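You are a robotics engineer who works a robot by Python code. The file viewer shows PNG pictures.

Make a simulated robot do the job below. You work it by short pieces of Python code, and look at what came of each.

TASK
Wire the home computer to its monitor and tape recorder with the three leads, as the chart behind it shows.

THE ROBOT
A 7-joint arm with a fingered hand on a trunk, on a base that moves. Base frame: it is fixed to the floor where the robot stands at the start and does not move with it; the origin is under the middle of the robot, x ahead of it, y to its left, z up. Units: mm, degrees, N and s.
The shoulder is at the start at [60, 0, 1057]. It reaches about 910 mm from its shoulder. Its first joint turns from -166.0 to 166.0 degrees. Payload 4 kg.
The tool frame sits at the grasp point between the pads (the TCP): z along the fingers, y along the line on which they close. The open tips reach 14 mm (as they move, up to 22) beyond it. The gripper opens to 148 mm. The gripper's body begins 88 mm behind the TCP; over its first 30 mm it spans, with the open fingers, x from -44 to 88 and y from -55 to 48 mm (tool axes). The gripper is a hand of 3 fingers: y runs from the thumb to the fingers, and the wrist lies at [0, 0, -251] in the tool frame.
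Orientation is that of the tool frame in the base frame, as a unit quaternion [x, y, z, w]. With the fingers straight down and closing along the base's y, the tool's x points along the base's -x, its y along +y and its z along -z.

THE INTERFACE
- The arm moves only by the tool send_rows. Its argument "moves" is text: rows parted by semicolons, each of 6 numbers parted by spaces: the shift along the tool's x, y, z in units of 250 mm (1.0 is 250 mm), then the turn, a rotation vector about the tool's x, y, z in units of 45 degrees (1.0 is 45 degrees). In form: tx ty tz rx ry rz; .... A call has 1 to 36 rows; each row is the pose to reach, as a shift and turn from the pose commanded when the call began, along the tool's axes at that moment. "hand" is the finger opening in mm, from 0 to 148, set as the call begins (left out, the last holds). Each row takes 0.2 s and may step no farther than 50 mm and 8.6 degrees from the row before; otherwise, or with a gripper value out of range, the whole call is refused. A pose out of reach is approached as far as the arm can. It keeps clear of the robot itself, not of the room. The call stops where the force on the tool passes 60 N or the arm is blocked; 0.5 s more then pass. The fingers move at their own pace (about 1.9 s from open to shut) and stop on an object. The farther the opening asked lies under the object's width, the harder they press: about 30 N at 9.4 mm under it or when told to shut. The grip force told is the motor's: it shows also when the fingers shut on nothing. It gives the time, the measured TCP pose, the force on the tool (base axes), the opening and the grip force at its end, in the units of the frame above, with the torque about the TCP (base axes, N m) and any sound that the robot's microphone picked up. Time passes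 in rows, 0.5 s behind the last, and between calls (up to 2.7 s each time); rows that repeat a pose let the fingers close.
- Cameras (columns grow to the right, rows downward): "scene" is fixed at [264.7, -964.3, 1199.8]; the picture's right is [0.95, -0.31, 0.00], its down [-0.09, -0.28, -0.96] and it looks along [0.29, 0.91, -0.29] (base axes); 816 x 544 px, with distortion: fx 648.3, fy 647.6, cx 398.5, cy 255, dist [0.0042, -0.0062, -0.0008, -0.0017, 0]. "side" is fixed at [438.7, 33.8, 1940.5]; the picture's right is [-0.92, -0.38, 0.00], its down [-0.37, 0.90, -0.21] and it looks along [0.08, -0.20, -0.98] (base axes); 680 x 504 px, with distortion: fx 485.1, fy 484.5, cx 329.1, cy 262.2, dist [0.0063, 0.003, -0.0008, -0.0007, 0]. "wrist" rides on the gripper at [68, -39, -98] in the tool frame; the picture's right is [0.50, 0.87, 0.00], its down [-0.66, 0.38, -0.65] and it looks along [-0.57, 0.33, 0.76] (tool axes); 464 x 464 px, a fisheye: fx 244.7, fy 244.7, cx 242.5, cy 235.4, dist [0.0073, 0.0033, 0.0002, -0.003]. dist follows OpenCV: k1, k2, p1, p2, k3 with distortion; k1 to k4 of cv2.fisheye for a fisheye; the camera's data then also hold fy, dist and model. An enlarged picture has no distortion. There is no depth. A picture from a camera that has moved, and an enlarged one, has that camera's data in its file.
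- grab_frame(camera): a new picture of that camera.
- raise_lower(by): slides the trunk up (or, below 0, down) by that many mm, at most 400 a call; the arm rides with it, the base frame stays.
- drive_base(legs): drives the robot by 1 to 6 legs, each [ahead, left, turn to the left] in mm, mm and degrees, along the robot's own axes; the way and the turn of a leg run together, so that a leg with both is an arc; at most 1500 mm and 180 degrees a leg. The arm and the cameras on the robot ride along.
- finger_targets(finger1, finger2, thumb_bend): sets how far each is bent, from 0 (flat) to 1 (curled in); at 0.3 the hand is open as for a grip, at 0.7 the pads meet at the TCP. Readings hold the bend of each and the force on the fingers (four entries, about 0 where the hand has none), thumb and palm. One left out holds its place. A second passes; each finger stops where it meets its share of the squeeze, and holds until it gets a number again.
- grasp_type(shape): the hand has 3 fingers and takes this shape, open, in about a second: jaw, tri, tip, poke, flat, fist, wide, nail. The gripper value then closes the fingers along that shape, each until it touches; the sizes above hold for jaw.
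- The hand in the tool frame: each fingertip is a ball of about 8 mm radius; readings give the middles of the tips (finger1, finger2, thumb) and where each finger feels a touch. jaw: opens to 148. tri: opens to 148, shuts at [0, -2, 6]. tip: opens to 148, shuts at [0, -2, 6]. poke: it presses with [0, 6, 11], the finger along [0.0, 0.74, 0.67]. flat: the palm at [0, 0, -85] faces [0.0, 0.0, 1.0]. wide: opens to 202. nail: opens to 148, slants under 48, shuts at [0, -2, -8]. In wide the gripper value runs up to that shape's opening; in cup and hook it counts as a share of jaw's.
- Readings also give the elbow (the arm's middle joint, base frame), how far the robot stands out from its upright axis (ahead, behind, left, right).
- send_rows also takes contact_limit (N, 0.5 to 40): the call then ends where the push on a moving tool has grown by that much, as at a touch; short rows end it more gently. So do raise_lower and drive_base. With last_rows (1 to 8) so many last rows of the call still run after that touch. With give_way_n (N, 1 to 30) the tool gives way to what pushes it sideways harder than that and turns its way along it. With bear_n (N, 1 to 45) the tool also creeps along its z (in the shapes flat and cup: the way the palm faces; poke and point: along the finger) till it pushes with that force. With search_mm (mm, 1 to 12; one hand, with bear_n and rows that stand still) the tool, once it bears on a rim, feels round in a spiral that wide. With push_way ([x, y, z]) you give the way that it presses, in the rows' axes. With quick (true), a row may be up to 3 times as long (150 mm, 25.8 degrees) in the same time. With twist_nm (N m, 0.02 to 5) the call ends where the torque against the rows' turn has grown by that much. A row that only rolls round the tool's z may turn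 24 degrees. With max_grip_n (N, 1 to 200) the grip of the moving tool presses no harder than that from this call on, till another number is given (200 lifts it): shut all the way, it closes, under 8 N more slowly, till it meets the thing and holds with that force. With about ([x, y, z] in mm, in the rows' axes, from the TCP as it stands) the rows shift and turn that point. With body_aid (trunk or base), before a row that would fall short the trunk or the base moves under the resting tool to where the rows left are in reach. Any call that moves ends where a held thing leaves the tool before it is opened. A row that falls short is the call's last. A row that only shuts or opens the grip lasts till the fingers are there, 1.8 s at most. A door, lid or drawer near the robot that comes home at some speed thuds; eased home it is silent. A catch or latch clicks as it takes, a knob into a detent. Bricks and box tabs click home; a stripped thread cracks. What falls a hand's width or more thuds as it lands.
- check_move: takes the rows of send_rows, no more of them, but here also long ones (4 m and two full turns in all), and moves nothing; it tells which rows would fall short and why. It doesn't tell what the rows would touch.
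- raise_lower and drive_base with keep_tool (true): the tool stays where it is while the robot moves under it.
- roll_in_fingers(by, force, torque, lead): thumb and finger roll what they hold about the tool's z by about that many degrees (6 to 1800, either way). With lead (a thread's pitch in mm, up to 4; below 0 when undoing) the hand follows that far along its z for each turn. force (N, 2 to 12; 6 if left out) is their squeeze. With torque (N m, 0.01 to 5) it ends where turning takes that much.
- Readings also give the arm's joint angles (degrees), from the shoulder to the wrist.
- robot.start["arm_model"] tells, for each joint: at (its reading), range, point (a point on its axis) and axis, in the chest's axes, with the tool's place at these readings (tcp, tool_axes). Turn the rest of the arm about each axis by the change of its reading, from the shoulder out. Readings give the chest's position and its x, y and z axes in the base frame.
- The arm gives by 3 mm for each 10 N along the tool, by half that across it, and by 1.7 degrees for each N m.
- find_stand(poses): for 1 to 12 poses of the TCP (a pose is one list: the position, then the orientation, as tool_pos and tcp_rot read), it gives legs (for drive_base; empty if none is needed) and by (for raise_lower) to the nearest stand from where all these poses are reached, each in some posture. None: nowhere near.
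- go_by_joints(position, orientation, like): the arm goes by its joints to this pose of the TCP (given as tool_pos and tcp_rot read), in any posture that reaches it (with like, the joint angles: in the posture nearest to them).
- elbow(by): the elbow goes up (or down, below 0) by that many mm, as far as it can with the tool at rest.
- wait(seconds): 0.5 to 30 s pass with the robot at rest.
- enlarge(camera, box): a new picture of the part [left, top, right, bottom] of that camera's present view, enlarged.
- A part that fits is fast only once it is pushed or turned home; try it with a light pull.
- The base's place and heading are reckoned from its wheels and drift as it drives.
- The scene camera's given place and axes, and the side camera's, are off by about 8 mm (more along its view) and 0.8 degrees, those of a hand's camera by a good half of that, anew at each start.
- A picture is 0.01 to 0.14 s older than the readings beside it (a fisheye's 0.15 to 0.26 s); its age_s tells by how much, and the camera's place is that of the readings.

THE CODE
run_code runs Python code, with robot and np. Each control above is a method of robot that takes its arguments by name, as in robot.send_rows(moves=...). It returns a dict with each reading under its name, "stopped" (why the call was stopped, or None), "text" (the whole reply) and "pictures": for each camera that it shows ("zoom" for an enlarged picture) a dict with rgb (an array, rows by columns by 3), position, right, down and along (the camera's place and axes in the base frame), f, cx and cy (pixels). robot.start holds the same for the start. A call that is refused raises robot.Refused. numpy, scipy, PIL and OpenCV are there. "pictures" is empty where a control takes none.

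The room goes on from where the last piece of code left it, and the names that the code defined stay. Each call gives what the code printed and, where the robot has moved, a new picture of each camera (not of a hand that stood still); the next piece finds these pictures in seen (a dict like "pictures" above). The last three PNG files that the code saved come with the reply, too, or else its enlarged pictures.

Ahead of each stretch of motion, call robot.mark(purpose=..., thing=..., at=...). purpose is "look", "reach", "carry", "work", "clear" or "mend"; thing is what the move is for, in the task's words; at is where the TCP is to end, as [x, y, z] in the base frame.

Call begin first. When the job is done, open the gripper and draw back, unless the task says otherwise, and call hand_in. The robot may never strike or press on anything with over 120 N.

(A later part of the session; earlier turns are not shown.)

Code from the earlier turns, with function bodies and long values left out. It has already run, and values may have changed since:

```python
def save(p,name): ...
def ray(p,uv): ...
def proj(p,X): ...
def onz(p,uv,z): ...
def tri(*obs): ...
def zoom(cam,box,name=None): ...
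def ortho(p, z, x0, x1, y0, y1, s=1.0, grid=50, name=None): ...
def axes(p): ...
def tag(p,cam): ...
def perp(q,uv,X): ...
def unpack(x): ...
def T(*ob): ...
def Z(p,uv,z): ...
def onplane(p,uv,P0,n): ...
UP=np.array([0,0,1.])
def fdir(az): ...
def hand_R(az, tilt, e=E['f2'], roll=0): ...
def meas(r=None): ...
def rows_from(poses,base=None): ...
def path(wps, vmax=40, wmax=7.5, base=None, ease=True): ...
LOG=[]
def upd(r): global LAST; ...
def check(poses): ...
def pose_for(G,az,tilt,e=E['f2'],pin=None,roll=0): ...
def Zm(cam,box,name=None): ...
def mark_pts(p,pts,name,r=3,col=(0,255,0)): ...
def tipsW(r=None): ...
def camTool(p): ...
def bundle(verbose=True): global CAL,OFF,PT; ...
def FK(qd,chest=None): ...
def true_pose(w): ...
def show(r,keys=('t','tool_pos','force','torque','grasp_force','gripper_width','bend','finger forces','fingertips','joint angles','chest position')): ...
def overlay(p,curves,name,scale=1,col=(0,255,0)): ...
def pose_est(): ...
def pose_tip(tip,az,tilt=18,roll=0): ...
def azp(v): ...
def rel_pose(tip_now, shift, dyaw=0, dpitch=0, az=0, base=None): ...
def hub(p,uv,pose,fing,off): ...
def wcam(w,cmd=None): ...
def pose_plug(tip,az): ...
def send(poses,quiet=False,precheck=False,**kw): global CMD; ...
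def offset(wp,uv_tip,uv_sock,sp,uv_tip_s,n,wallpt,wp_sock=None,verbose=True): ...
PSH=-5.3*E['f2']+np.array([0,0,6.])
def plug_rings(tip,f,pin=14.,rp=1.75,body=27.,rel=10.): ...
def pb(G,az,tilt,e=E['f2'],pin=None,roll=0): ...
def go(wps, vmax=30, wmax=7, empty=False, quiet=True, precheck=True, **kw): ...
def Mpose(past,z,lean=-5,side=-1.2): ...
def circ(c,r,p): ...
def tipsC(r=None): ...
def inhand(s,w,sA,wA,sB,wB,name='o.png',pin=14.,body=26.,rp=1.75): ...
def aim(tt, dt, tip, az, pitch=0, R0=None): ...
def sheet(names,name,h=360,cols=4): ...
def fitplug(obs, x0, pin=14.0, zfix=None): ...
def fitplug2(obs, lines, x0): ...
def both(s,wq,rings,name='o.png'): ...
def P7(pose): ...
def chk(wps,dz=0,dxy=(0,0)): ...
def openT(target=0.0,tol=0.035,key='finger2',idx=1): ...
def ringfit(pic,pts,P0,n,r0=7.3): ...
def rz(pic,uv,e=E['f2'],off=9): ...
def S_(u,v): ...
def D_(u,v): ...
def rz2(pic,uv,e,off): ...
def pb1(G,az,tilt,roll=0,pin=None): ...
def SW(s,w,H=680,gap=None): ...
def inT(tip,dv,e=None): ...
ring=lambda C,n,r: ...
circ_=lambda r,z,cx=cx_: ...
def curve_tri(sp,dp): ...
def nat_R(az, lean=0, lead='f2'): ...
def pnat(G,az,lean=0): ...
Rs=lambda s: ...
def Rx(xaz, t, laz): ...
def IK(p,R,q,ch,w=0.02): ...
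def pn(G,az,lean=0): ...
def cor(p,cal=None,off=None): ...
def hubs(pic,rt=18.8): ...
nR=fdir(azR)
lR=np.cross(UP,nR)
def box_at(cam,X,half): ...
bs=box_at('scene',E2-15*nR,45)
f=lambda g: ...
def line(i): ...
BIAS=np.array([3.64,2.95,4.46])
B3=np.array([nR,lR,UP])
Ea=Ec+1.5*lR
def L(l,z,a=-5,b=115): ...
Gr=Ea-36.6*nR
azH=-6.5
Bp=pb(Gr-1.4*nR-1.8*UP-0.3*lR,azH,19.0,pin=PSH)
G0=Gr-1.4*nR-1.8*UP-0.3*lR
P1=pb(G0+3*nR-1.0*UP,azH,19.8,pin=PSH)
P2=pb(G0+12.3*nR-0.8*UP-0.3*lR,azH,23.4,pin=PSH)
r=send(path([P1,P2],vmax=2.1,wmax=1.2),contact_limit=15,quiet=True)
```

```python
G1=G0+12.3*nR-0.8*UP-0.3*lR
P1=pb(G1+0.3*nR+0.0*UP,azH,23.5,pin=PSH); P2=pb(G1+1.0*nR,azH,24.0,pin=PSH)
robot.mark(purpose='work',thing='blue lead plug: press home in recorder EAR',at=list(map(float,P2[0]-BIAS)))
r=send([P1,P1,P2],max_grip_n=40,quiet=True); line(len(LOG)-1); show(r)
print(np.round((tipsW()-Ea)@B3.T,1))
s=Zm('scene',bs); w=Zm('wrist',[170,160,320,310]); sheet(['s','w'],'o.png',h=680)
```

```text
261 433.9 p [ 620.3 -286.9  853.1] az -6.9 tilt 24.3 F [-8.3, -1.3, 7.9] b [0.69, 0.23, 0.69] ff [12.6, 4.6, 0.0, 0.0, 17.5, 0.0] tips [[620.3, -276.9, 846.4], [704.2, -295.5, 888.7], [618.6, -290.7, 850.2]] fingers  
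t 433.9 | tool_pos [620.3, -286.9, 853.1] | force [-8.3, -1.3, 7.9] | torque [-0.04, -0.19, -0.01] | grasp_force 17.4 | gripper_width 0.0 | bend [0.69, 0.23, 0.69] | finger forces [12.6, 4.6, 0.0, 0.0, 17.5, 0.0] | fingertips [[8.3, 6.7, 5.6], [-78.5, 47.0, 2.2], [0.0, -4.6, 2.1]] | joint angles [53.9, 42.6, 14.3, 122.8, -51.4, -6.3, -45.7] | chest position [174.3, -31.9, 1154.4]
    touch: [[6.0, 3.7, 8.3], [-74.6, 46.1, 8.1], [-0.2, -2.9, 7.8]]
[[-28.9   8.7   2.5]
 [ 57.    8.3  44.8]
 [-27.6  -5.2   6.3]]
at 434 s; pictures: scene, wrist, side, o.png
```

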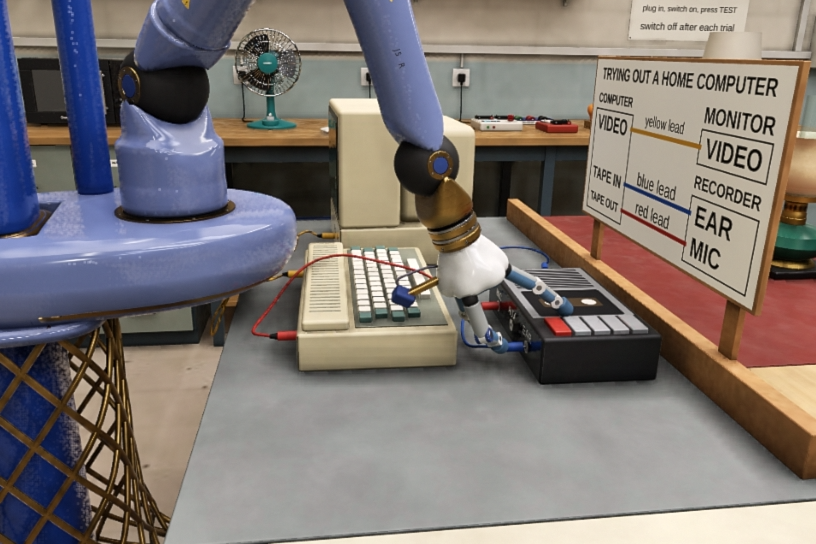

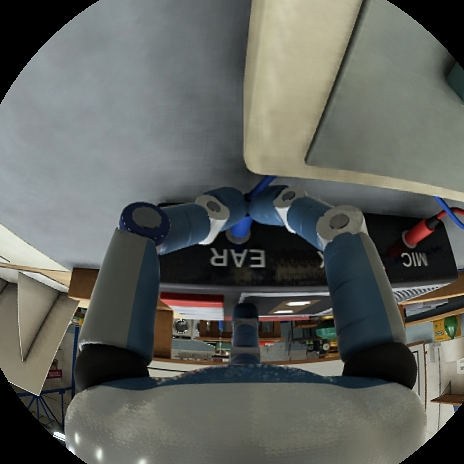

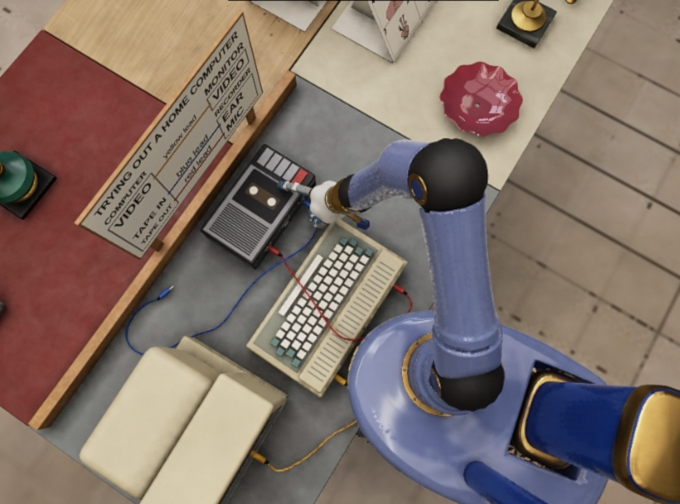

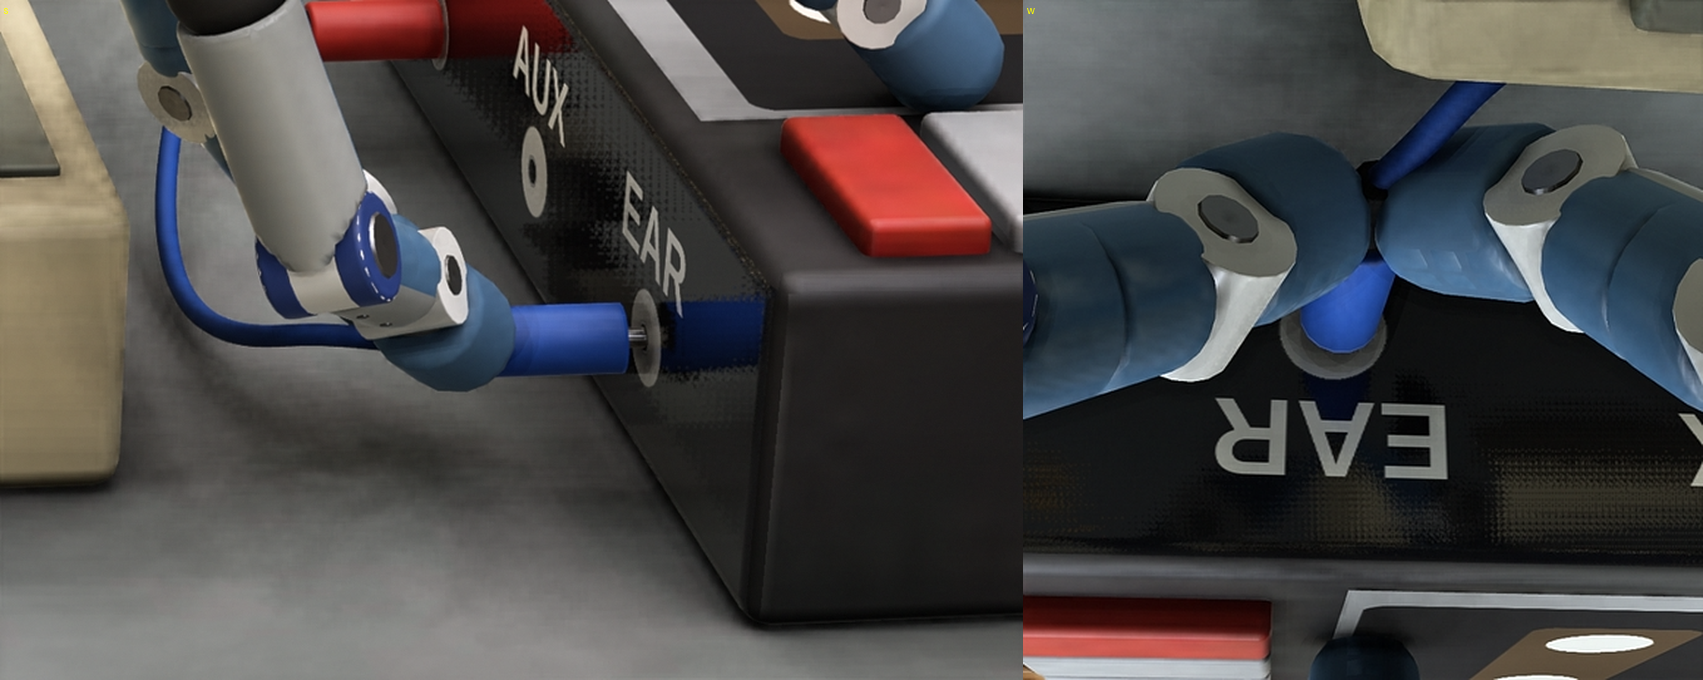

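```python
G2=Ea-30.2*nR-3.6*UP-0.6*lR
Bp=pb(G2,azH,21.6,pin=PSH)
robot.mark(purpose='mend',thing='blue lead plug in recorder EAR (pinch squarely again)',at=list(map(float,Bp[0]-BIAS)))
r=upd(robot.finger_targets(finger1=0.645,thumb_bend=0.645)); line(len(LOG)-1)
r=send(path([Bp],vmax=2.5,wmax=1.2),max_grip_n=30,quiet=True); line(len(LOG)-1); show(r)
print(np.round((tipsW()-Ea)@B3.T,1))
s=Zm('scene',bs); w=Zm('wrist',[170,160,320,310]); sheet(['s','w'],'o.png',h=680)
```

```text
262 434.9 p [ 622.4 -285.8  850.2] az -6.8 tilt 24.4 F [-1.4, 0.8, 2.7] b [0.65, 0.2, 0.63] ff [0.0, 2.6, 0.0, 0.0, 0.3, 0.0] tips [[620.3, -268.3, 842.3], [707.5, -294.9, 888.2], [614.4, -298.0, 845.3]] fingers  
263 436.3 p [ 618.7 -283.8  850.2] az -6.5 tilt 22.1 F [-0.1, -1.2, 3.6] b [0.65, 0.17, 0.63] ff [0.0, 4.1, 0.0, 0.1, 0.0, 0.1] tips [[616.7, -267.0, 842.3], [708.1, -292.2, 888.2], [610.4, -295.8, 847.1]] fingers  
t 436.3 | tool_pos [618.7, -283.8, 850.2] | force [-0.1, -1.2, 3.6] | torque [0.0, -0.38, -0.06] | grasp_force 2.6 | gripper_width 13.8 | bend [0.65, 0.17, 0.63] | finger forces [0.0, 4.1, 0.0, 0.1, 0.0, 0.1] | fingertips [[14.0, 11.0, 5.8], [-83.5, 50.3, -1.5], [0.1, -14.9, 0.3]] | joint angles [54.9, 43.0, 16.4, 121.8, -52.0, -2.4, -45.0] | chest position [175.2, -31.6, 1154.4]
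    touch: [-, [-81.6, 49.0, 4.8], -]
[[-34.5  17.6  -1.6]
 [ 60.2  12.4  44.3]
 [-34.5 -11.9   3.2]]
at 436 s; pictures: scene, wrist, side, o.png
```

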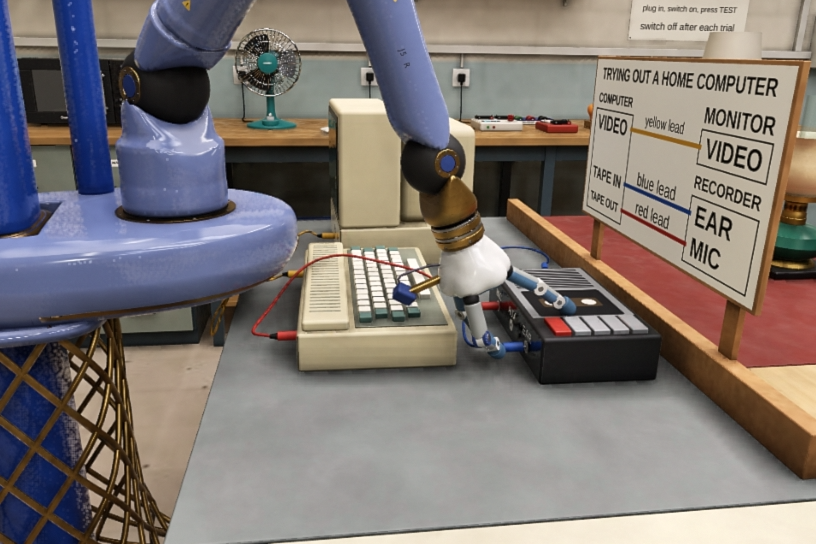

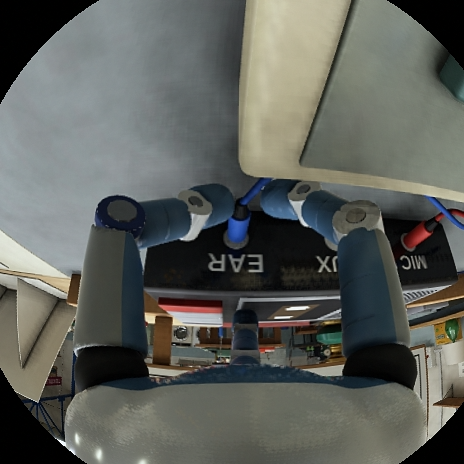

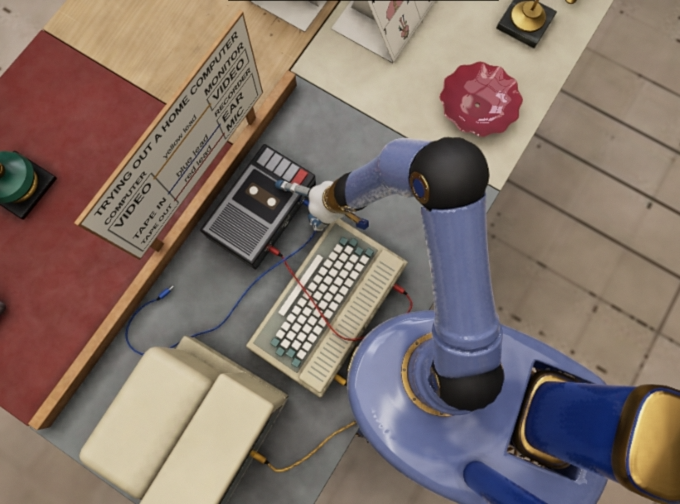

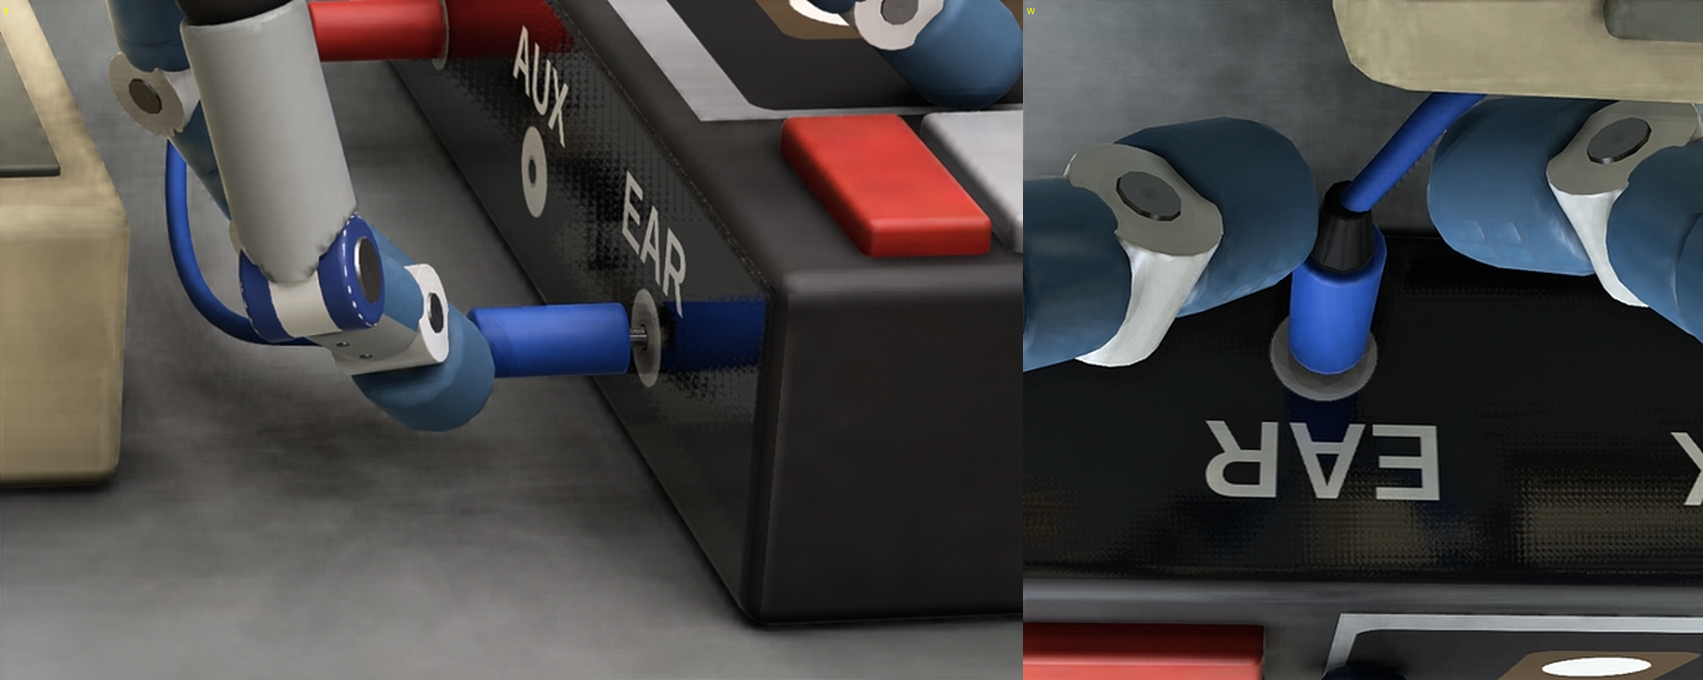

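```python
r=upd(robot.finger_targets(finger1=0.665,thumb_bend=0.66,finger2=0.34)); line(len(LOG)-1); show(r)
print(np.round((tipsW()-Ea)@B3.T,1))
s=Zm('scene',bs); w=Zm('wrist',[170,160,320,310]); sheet(['s','w'],'o.png',h=680)
```

```text
264 437.2 p [ 619.3 -284.4  850.4] az -6.4 tilt 22.4 F [2.4, -0.8, 5.9] b [0.66, 0.18, 0.66] ff [0.0, 5.7, 0.0, 0.0, 0.0, 0.0] tips [[616.2, -270.4, 842.1], [706.2, -293.5, 887.8], [613.7, -296.3, 841.7]] fingers  
t 437.2 | tool_pos [619.3, -284.4, 850.4] | force [2.4, -0.8, 5.9] | torque [-0.05, -0.45, 0.05] | grasp_force 3.2 | gripper_width 11.9 | bend [0.66, 0.18, 0.66] | finger forces [0.0, 5.7, 0.0, 0.0, 0.0, 0.0] | fingertips [[13.2, 8.0, 5.9], [-82.0, 48.0, -1.3], [0.0, -14.4, 6.4]] | joint angles [54.8, 43.0, 16.2, 121.9, -52.1, -3.0, -45.1] | chest position [175.8, -31.3, 1154.4]
    mean force: [1.72, 0.25, 5.13]
    touch: [-, [-80.9, 47.3, 4.8], -]
[[-34.2  14.1  -1.8]
 [ 58.6  10.7  43.9]
 [-31.1 -11.7  -2.2]]
at 437 s; pictures: scene, wrist, side, o.png
```

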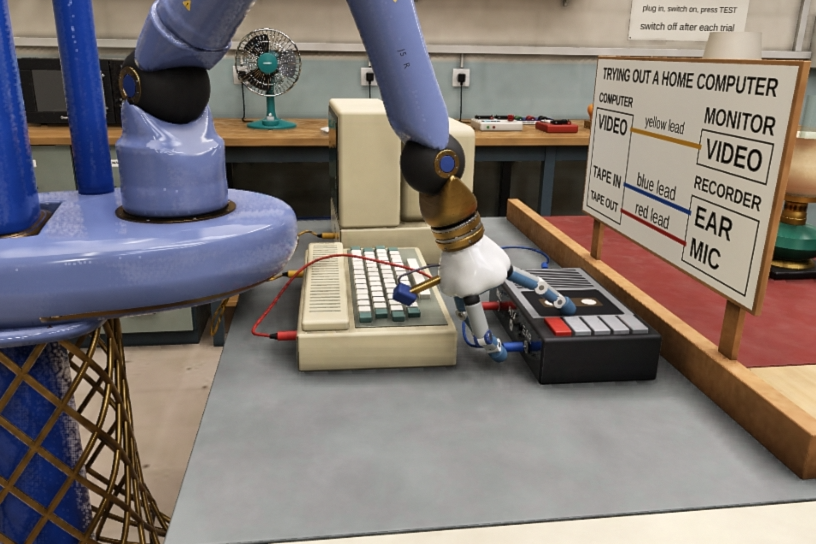

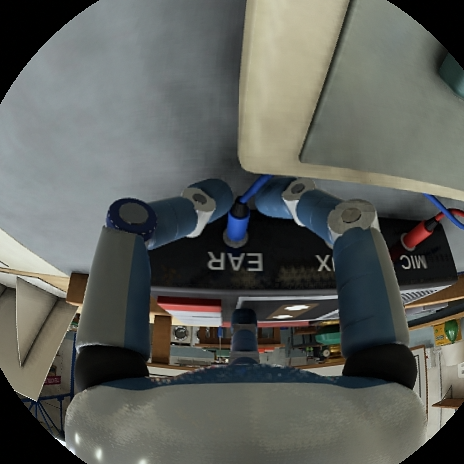

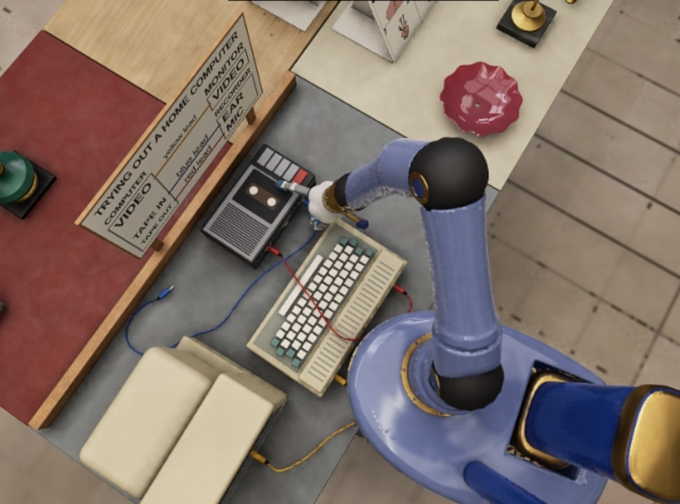

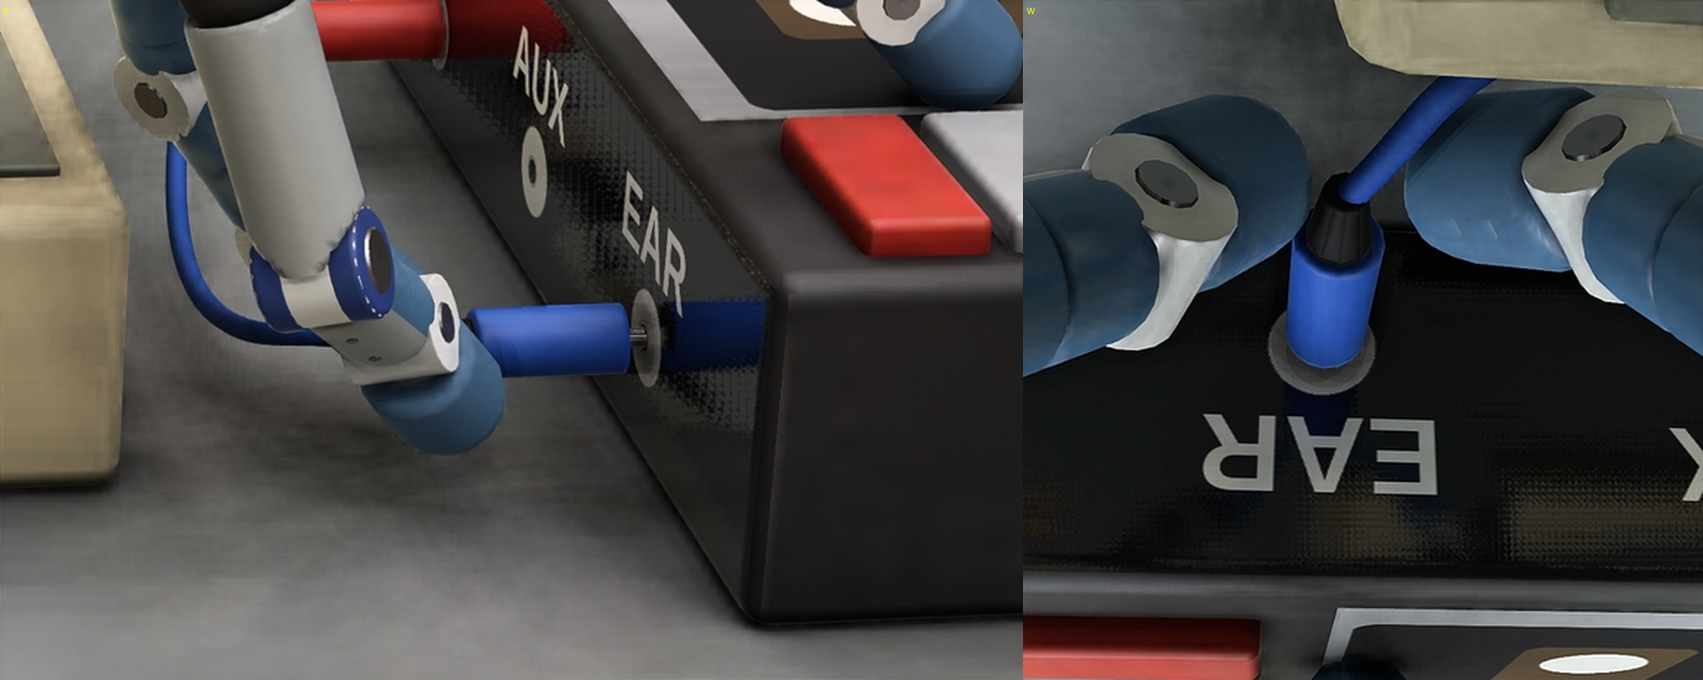

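```python
G2=Ea-30.2*nR-2.4*UP-2.2*lR
Bp=pb(G2,azH,21.0,pin=PSH)
robot.mark(purpose='mend',thing='blue lead plug in recorder EAR (pinch squarely again)',at=list(map(float,Bp[0]-BIAS)))
r=send([Bp,Bp],quiet=True); line(len(LOG)-1)
r=upd(robot.finger_targets(finger1=0.705,thumb_bend=0.695,finger2=0.40)); line(len(LOG)-1); show(r)
print(np.round((tipsW()-Ea)@B3.T,1))
s=Zm('scene',bs); w=Zm('wrist',[170,160,320,310]); sheet(['s','w'],'o.png',h=680)
```

```text
265 437.9 p [ 620.5 -287.1  851.4] az -6.2 tilt 21.7 F [2.0, 0.1, 5.3] b [0.66, 0.19, 0.66] ff [0.0, 5.2, 0.0, 0.0, 0.0, 0.1] tips [[617.3, -273.1, 843.2], [707.8, -296.0, 887.7], [614.9, -299.0, 842.8]] fingers  
266 439.1 p [ 618.  -286.3  852.3] az -6.3 tilt 21.7 F [-0.3, 0.7, 5.7] b [0.69, 0.2, 0.69] ff [8.6, 5.9, 0.1, 0.1, 9.1, 0.0] tips [[619.1, -277.7, 843.9], [704.3, -294.9, 887.9], [614.7, -294.9, 844.4]] fingers  
t 439.1 | tool_pos [618.0, -286.3, 852.3] | force [-0.3, 0.7, 5.7] | torque [-0.05, -0.35, 0.04] | grasp_force 12.1 | gripper_width 2.6 | bend [0.69, 0.2, 0.69] | finger forces [8.6, 5.9, 0.1, 0.1, 9.1, 0.0] | fingertips [[6.9, 6.0, 7.9], [-80.7, 47.8, -1.0], [-0.1, -10.3, 6.5]] | joint angles [57.5, 43.2, 19.3, 121.4, -52.9, -0.4, -45.4] | chest position [175.5, -31.2, 1154.4]
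    mean force: [0.8, 0.49, 5.56]
    touch: [[5.4, 1.0, 8.5], [-79.1, 47.5, 4.7], [2.6, -5.2, 7.4]]
[[-29.9   7.6  -0. ]
 [ 57.1   9.   44. ]
 [-30.5 -10.2   0.5]]
at 439 s; pictures: scene, wrist, side, o.png
```

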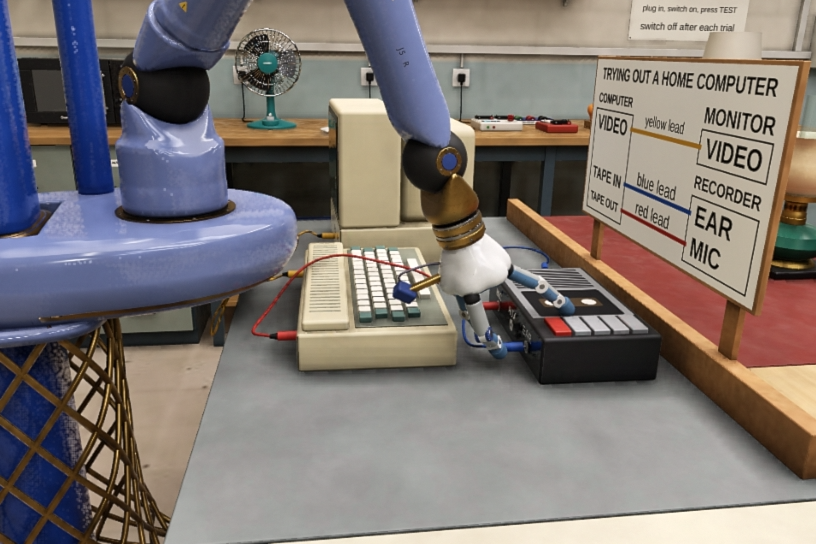

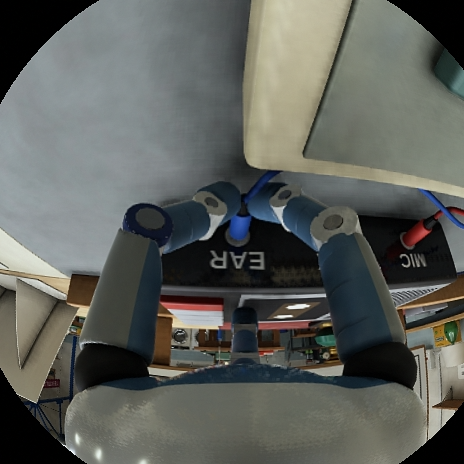

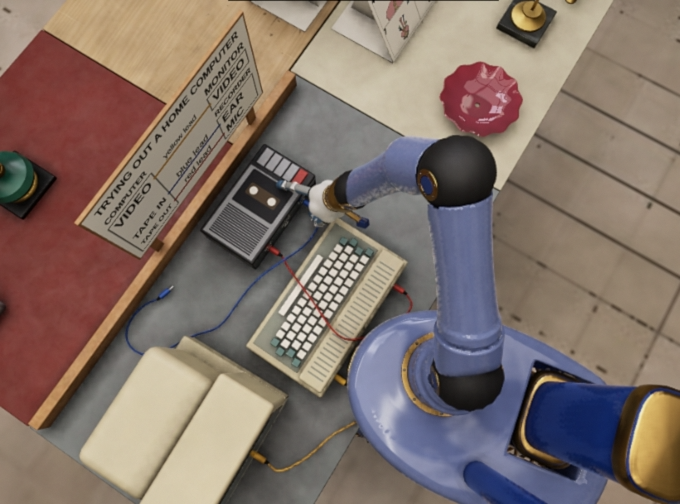

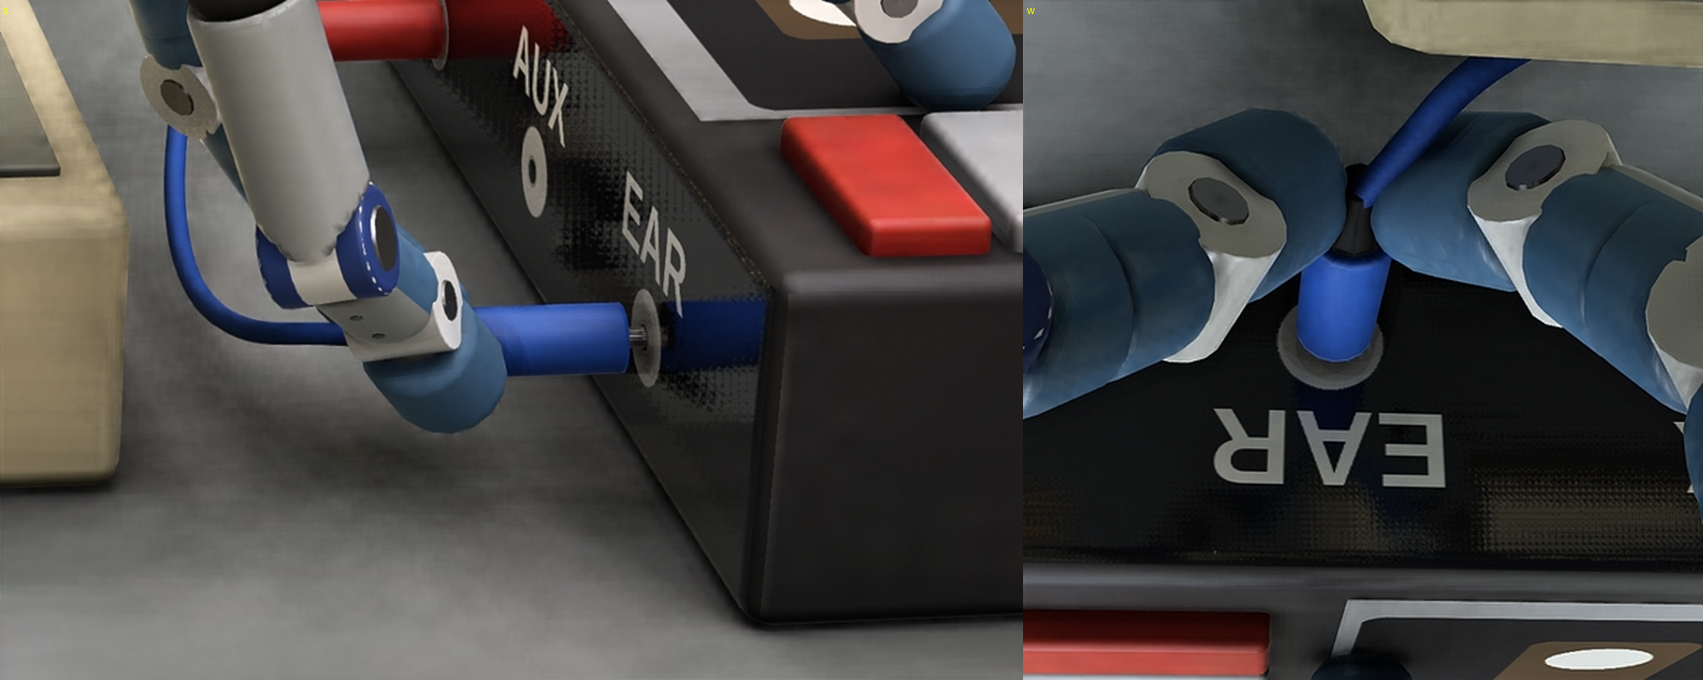

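```python
P2=pb(G2+7.5*nR+1.4*UP+0.2*lR,azH,24.8,pin=PSH)
robot.mark(purpose='work',thing='blue lead plug: press home in recorder EAR',at=list(map(float,P2[0]-BIAS)))
r=send(path([P2],vmax=1.6,wmax=1.0),contact_limit=15,quiet=True); line(len(LOG)-1); show(r)
print(np.round((tipsW()-Ea)@B3.T,1))
s=Zm('scene',bs); w=Zm('wrist',[170,160,320,310]); sheet(['s','w'],'o.png',h=680)
```

```text
267 440.9 p [ 622.2 -288.2  853.6] az -6.2 tilt 24.9 F [-8.0, 0.4, 3.1] b [0.68, 0.25, 0.68] ff [8.1, 4.6, 0.0, 0.0, 10.7, 0.0] tips [[623.5, -278.0, 845.8], [703.0, -295.7, 888.9], [619.4, -296.9, 845.6]] fingers  
t 440.9 | tool_pos [622.2, -288.2, 853.6] | force [-8.0, 0.4, 3.1] | torque [-0.05, -0.16, 0.0] | grasp_force 11.9 | gripper_width 3.6 | bend [0.68, 0.25, 0.68] | finger forces [8.1, 4.6, 0.0, 0.0, 10.7, 0.0] | fingertips [[7.8, 7.4, 7.1], [-75.9, 45.4, 2.1], [-0.1, -10.3, 6.5]] | joint angles [53.5, 42.7, 13.6, 122.6, -51.7, -7.3, -45.6] | chest position [175.1, -32.2, 1152.8]
    touch: [[6.3, 2.9, 8.7], [-74.2, 44.3, 7.9], [0.1, -5.1, 7.0]]
[[-25.5   8.3   1.9]
 [ 55.9   7.9  45. ]
 [-25.5 -11.1   1.7]]
at 441 s; pictures: scene, wrist, side, o.png
```

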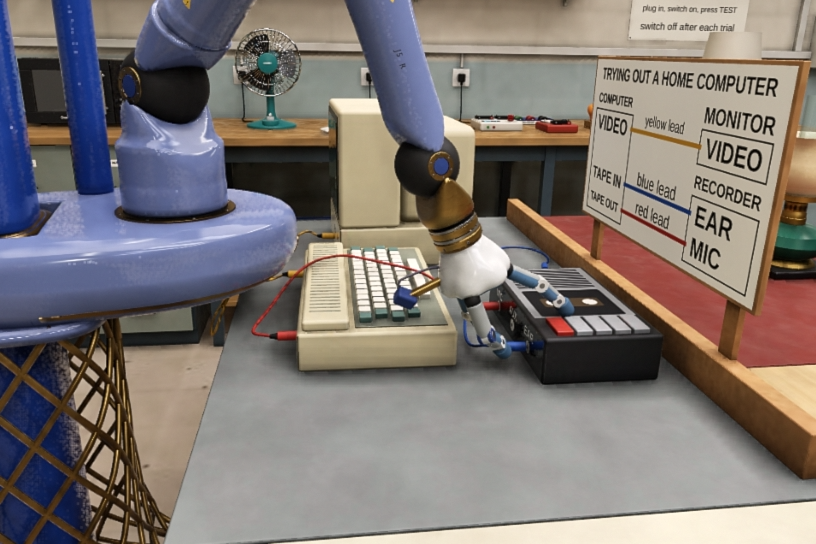

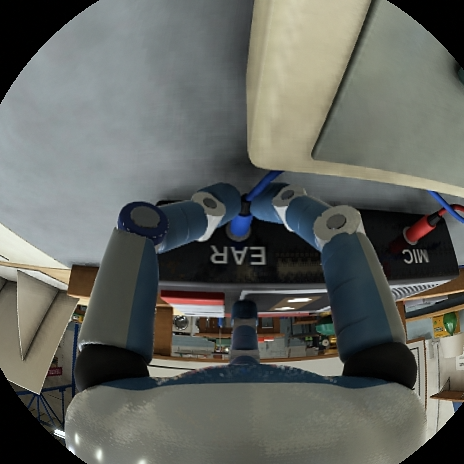

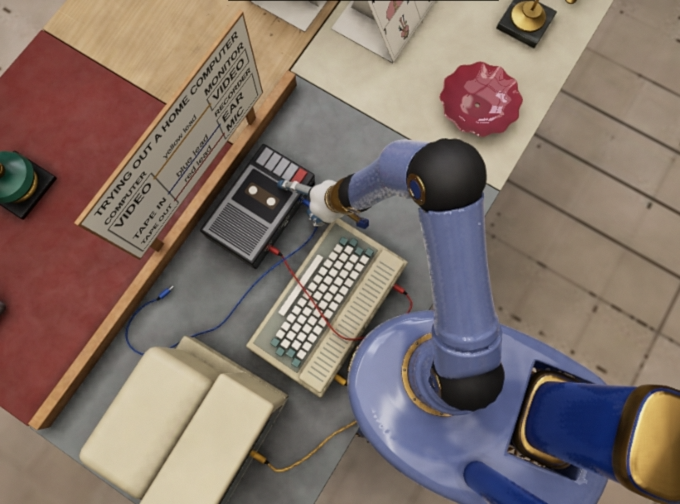

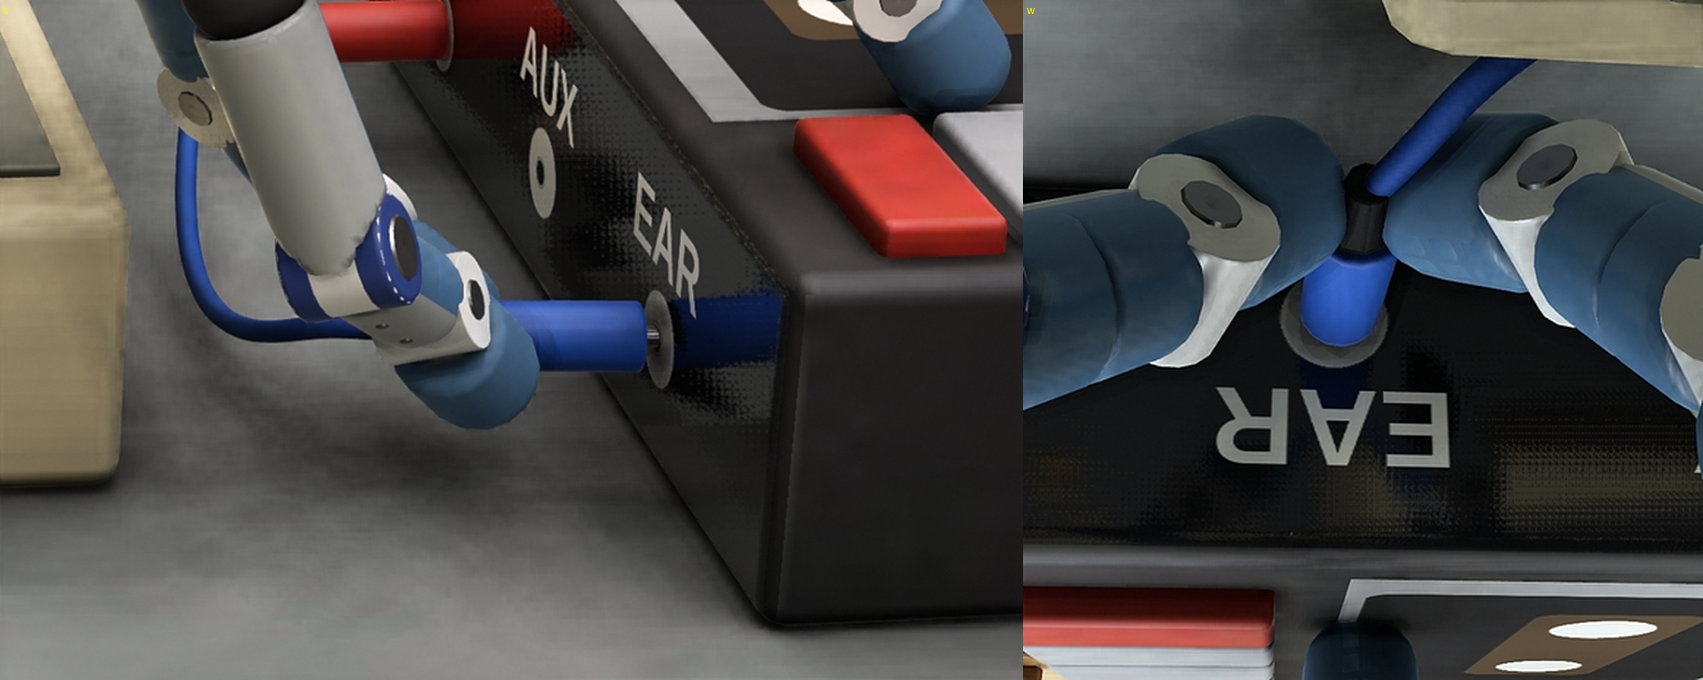

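```python
G3=G2+7.5*nR+1.4*UP+0.2*lR
ps=[pb(G3+a*nR+z*UP+l*lR,azH,t,pin=PSH) for a,z,l,t in [(0.0,-0.6,0,24.8),(0.2,-1.2,0.2,24.9),(0.4,-1.6,0.5,25.1),(0.6,-1.6,-0.2,25.3),(0.8,-1.2,-0.7,25.4),(1.0,-1.0,0,25.5)]]
robot.mark(purpose='work',thing='blue lead plug: press home in recorder EAR',at=list(map(float,ps[-1][0]-BIAS)))
r=send(ps,contact_limit=12,quiet=True); line(len(LOG)-1); show(r)
print(np.round((tipsW()-Ea)@B3.T,1))
s=Zm('scene',bs); w=Zm('wrist',[170,160,320,310]); sheet(['s','w'],'o.png',h=680)
```

```text
268 442.7 p [ 624.9 -290.1  852.1] az -6.5 tilt 26.1 F [-5.3, 1.1, 5.0] b [0.69, 0.27, 0.69] ff [8.1, 5.0, 0.0, 0.0, 9.9, 0.0] tips [[623.5, -281.7, 843.6], [703.0, -298.5, 887.4], [621.5, -300.7, 843.3]] fingers  
t 442.7 | tool_pos [624.9, -290.1, 852.1] | force [-5.3, 1.1, 5.0] | torque [-0.06, -0.31, -0.01] | grasp_force 12.1 | gripper_width 3.5 | bend [0.69, 0.27, 0.69] | finger forces [8.1, 5.0, 0.0, 0.0, 9.9, 0.0] | fingertips [[9.2, 4.2, 6.6], [-74.3, 43.4, 2.8], [-0.4, -12.4, 7.0]] | joint angles [52.3, 42.8, 12.0, 122.9, -50.9, -9.6, -46.1] | chest position [175.2, -32.0, 1152.8]
    touch: [[4.3, -0.6, 7.7], [-72.4, 43.1, 8.1], [0.2, -7.8, 7.5]]
[[-24.7   4.7  -0.3]
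 [ 56.5   5.1  43.5]
 [-22.6 -14.4  -0.6]]
at 443 s; pictures: scene, wrist, side, o.png
```

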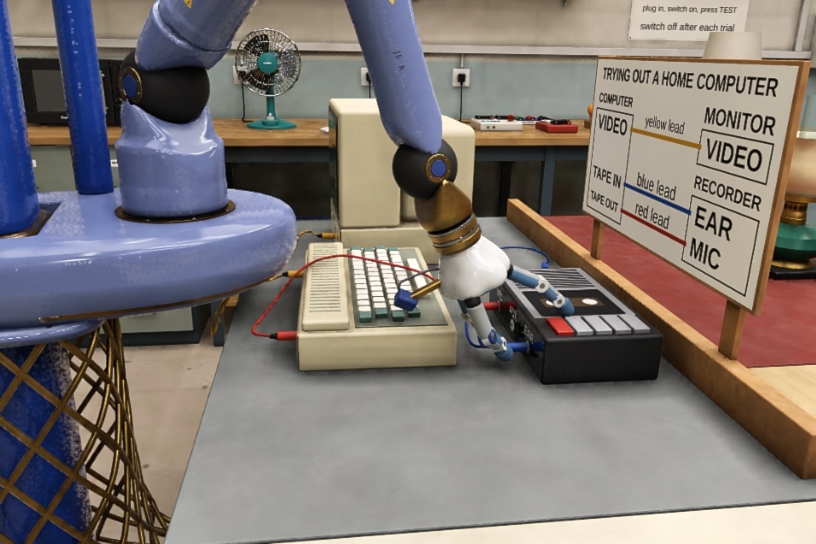

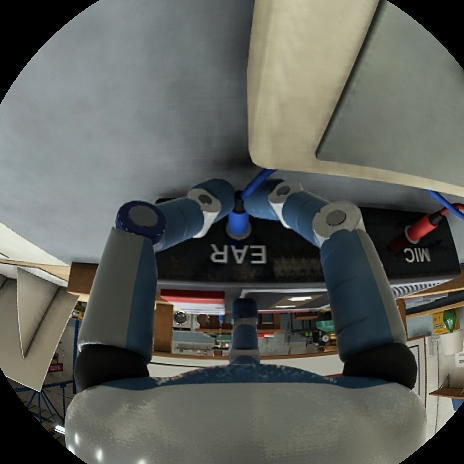

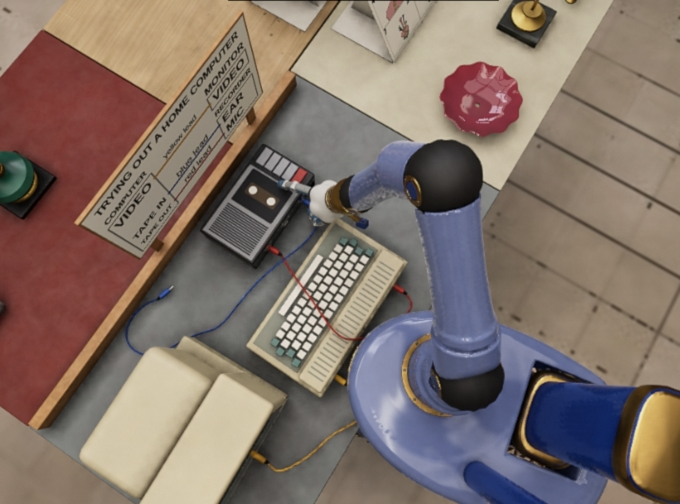

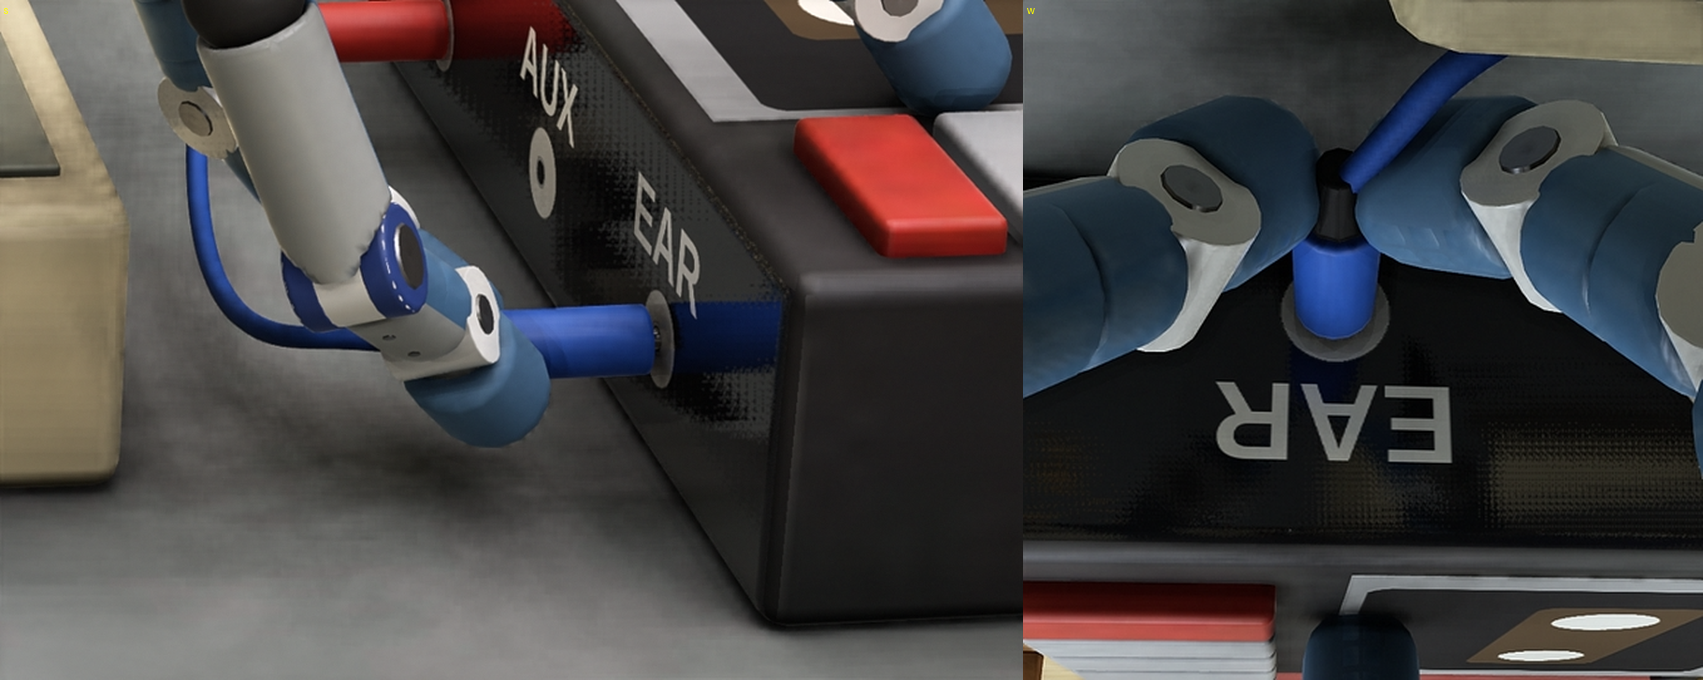

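```python
G4=G3+1.0*nR-1.0*UP
ps=[pb(G4+a*nR+z*UP+l*lR,azH,t,pin=PSH) for a,z,l,t in [(0.4,0.2,0.5,25.5),(1.0,0.4,1.0,25.6),(1.6,0.7,1.2,25.7),(2.2,0.7,1.0,25.8),(2.8,0.4,0.8,25.9),(3.3,0.3,1.0,26.0)]]
robot.mark(purpose='work',thing='blue lead plug: press home in recorder EAR',at=list(map(float,ps[-1][0]-BIAS)))
r=send(ps,contact_limit=12,quiet=True); line(len(LOG)-1); show(r)
print(np.round((tipsW()-Ea)@B3.T,1))
s=Zm('scene',bs); w=Zm('wrist',[170,160,320,310]); sheet(['s','w'],'o.png',h=680)
```

```text
269 444.1 p [ 625.4 -288.7  851.7] az -6.4 tilt 26.3 F [-8.6, -0.8, 5.1] b [0.68, 0.26, 0.69] ff [8.9, 4.9, 0.0, 0.0, 11.8, 0.0] tips [[625.8, -278.8, 844.2], [703.4, -297.1, 887.3], [622.9, -295.8, 844.2]] fingers  
t 444.1 | tool_pos [625.4, -288.7, 851.7] | force [-8.6, -0.8, 5.1] | torque [-0.08, -0.22, 0.07] | grasp_force 12.8 | gripper_width 3.6 | bend [0.68, 0.26, 0.69] | finger forces [8.9, 4.9, 0.0, 0.0, 11.8, 0.0] | fingertips [[8.4, 6.6, 6.4], [-74.3, 43.4, 2.8], [0.5, -8.7, 6.0]] | joint angles [51.9, 42.9, 11.5, 122.8, -50.7, -10.0, -46.2] | chest position [175.1, -32.0, 1152.8]
    touch: [[5.2, 2.3, 8.1], [-72.1, 43.2, 8.3], [0.4, -5.2, 7.1]]
[[-23.1   8.    0.3]
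 [ 56.6   6.6  43.4]
 [-22.3  -9.3   0.3]]
at 444 s; pictures: scene, wrist, side, o.png
```

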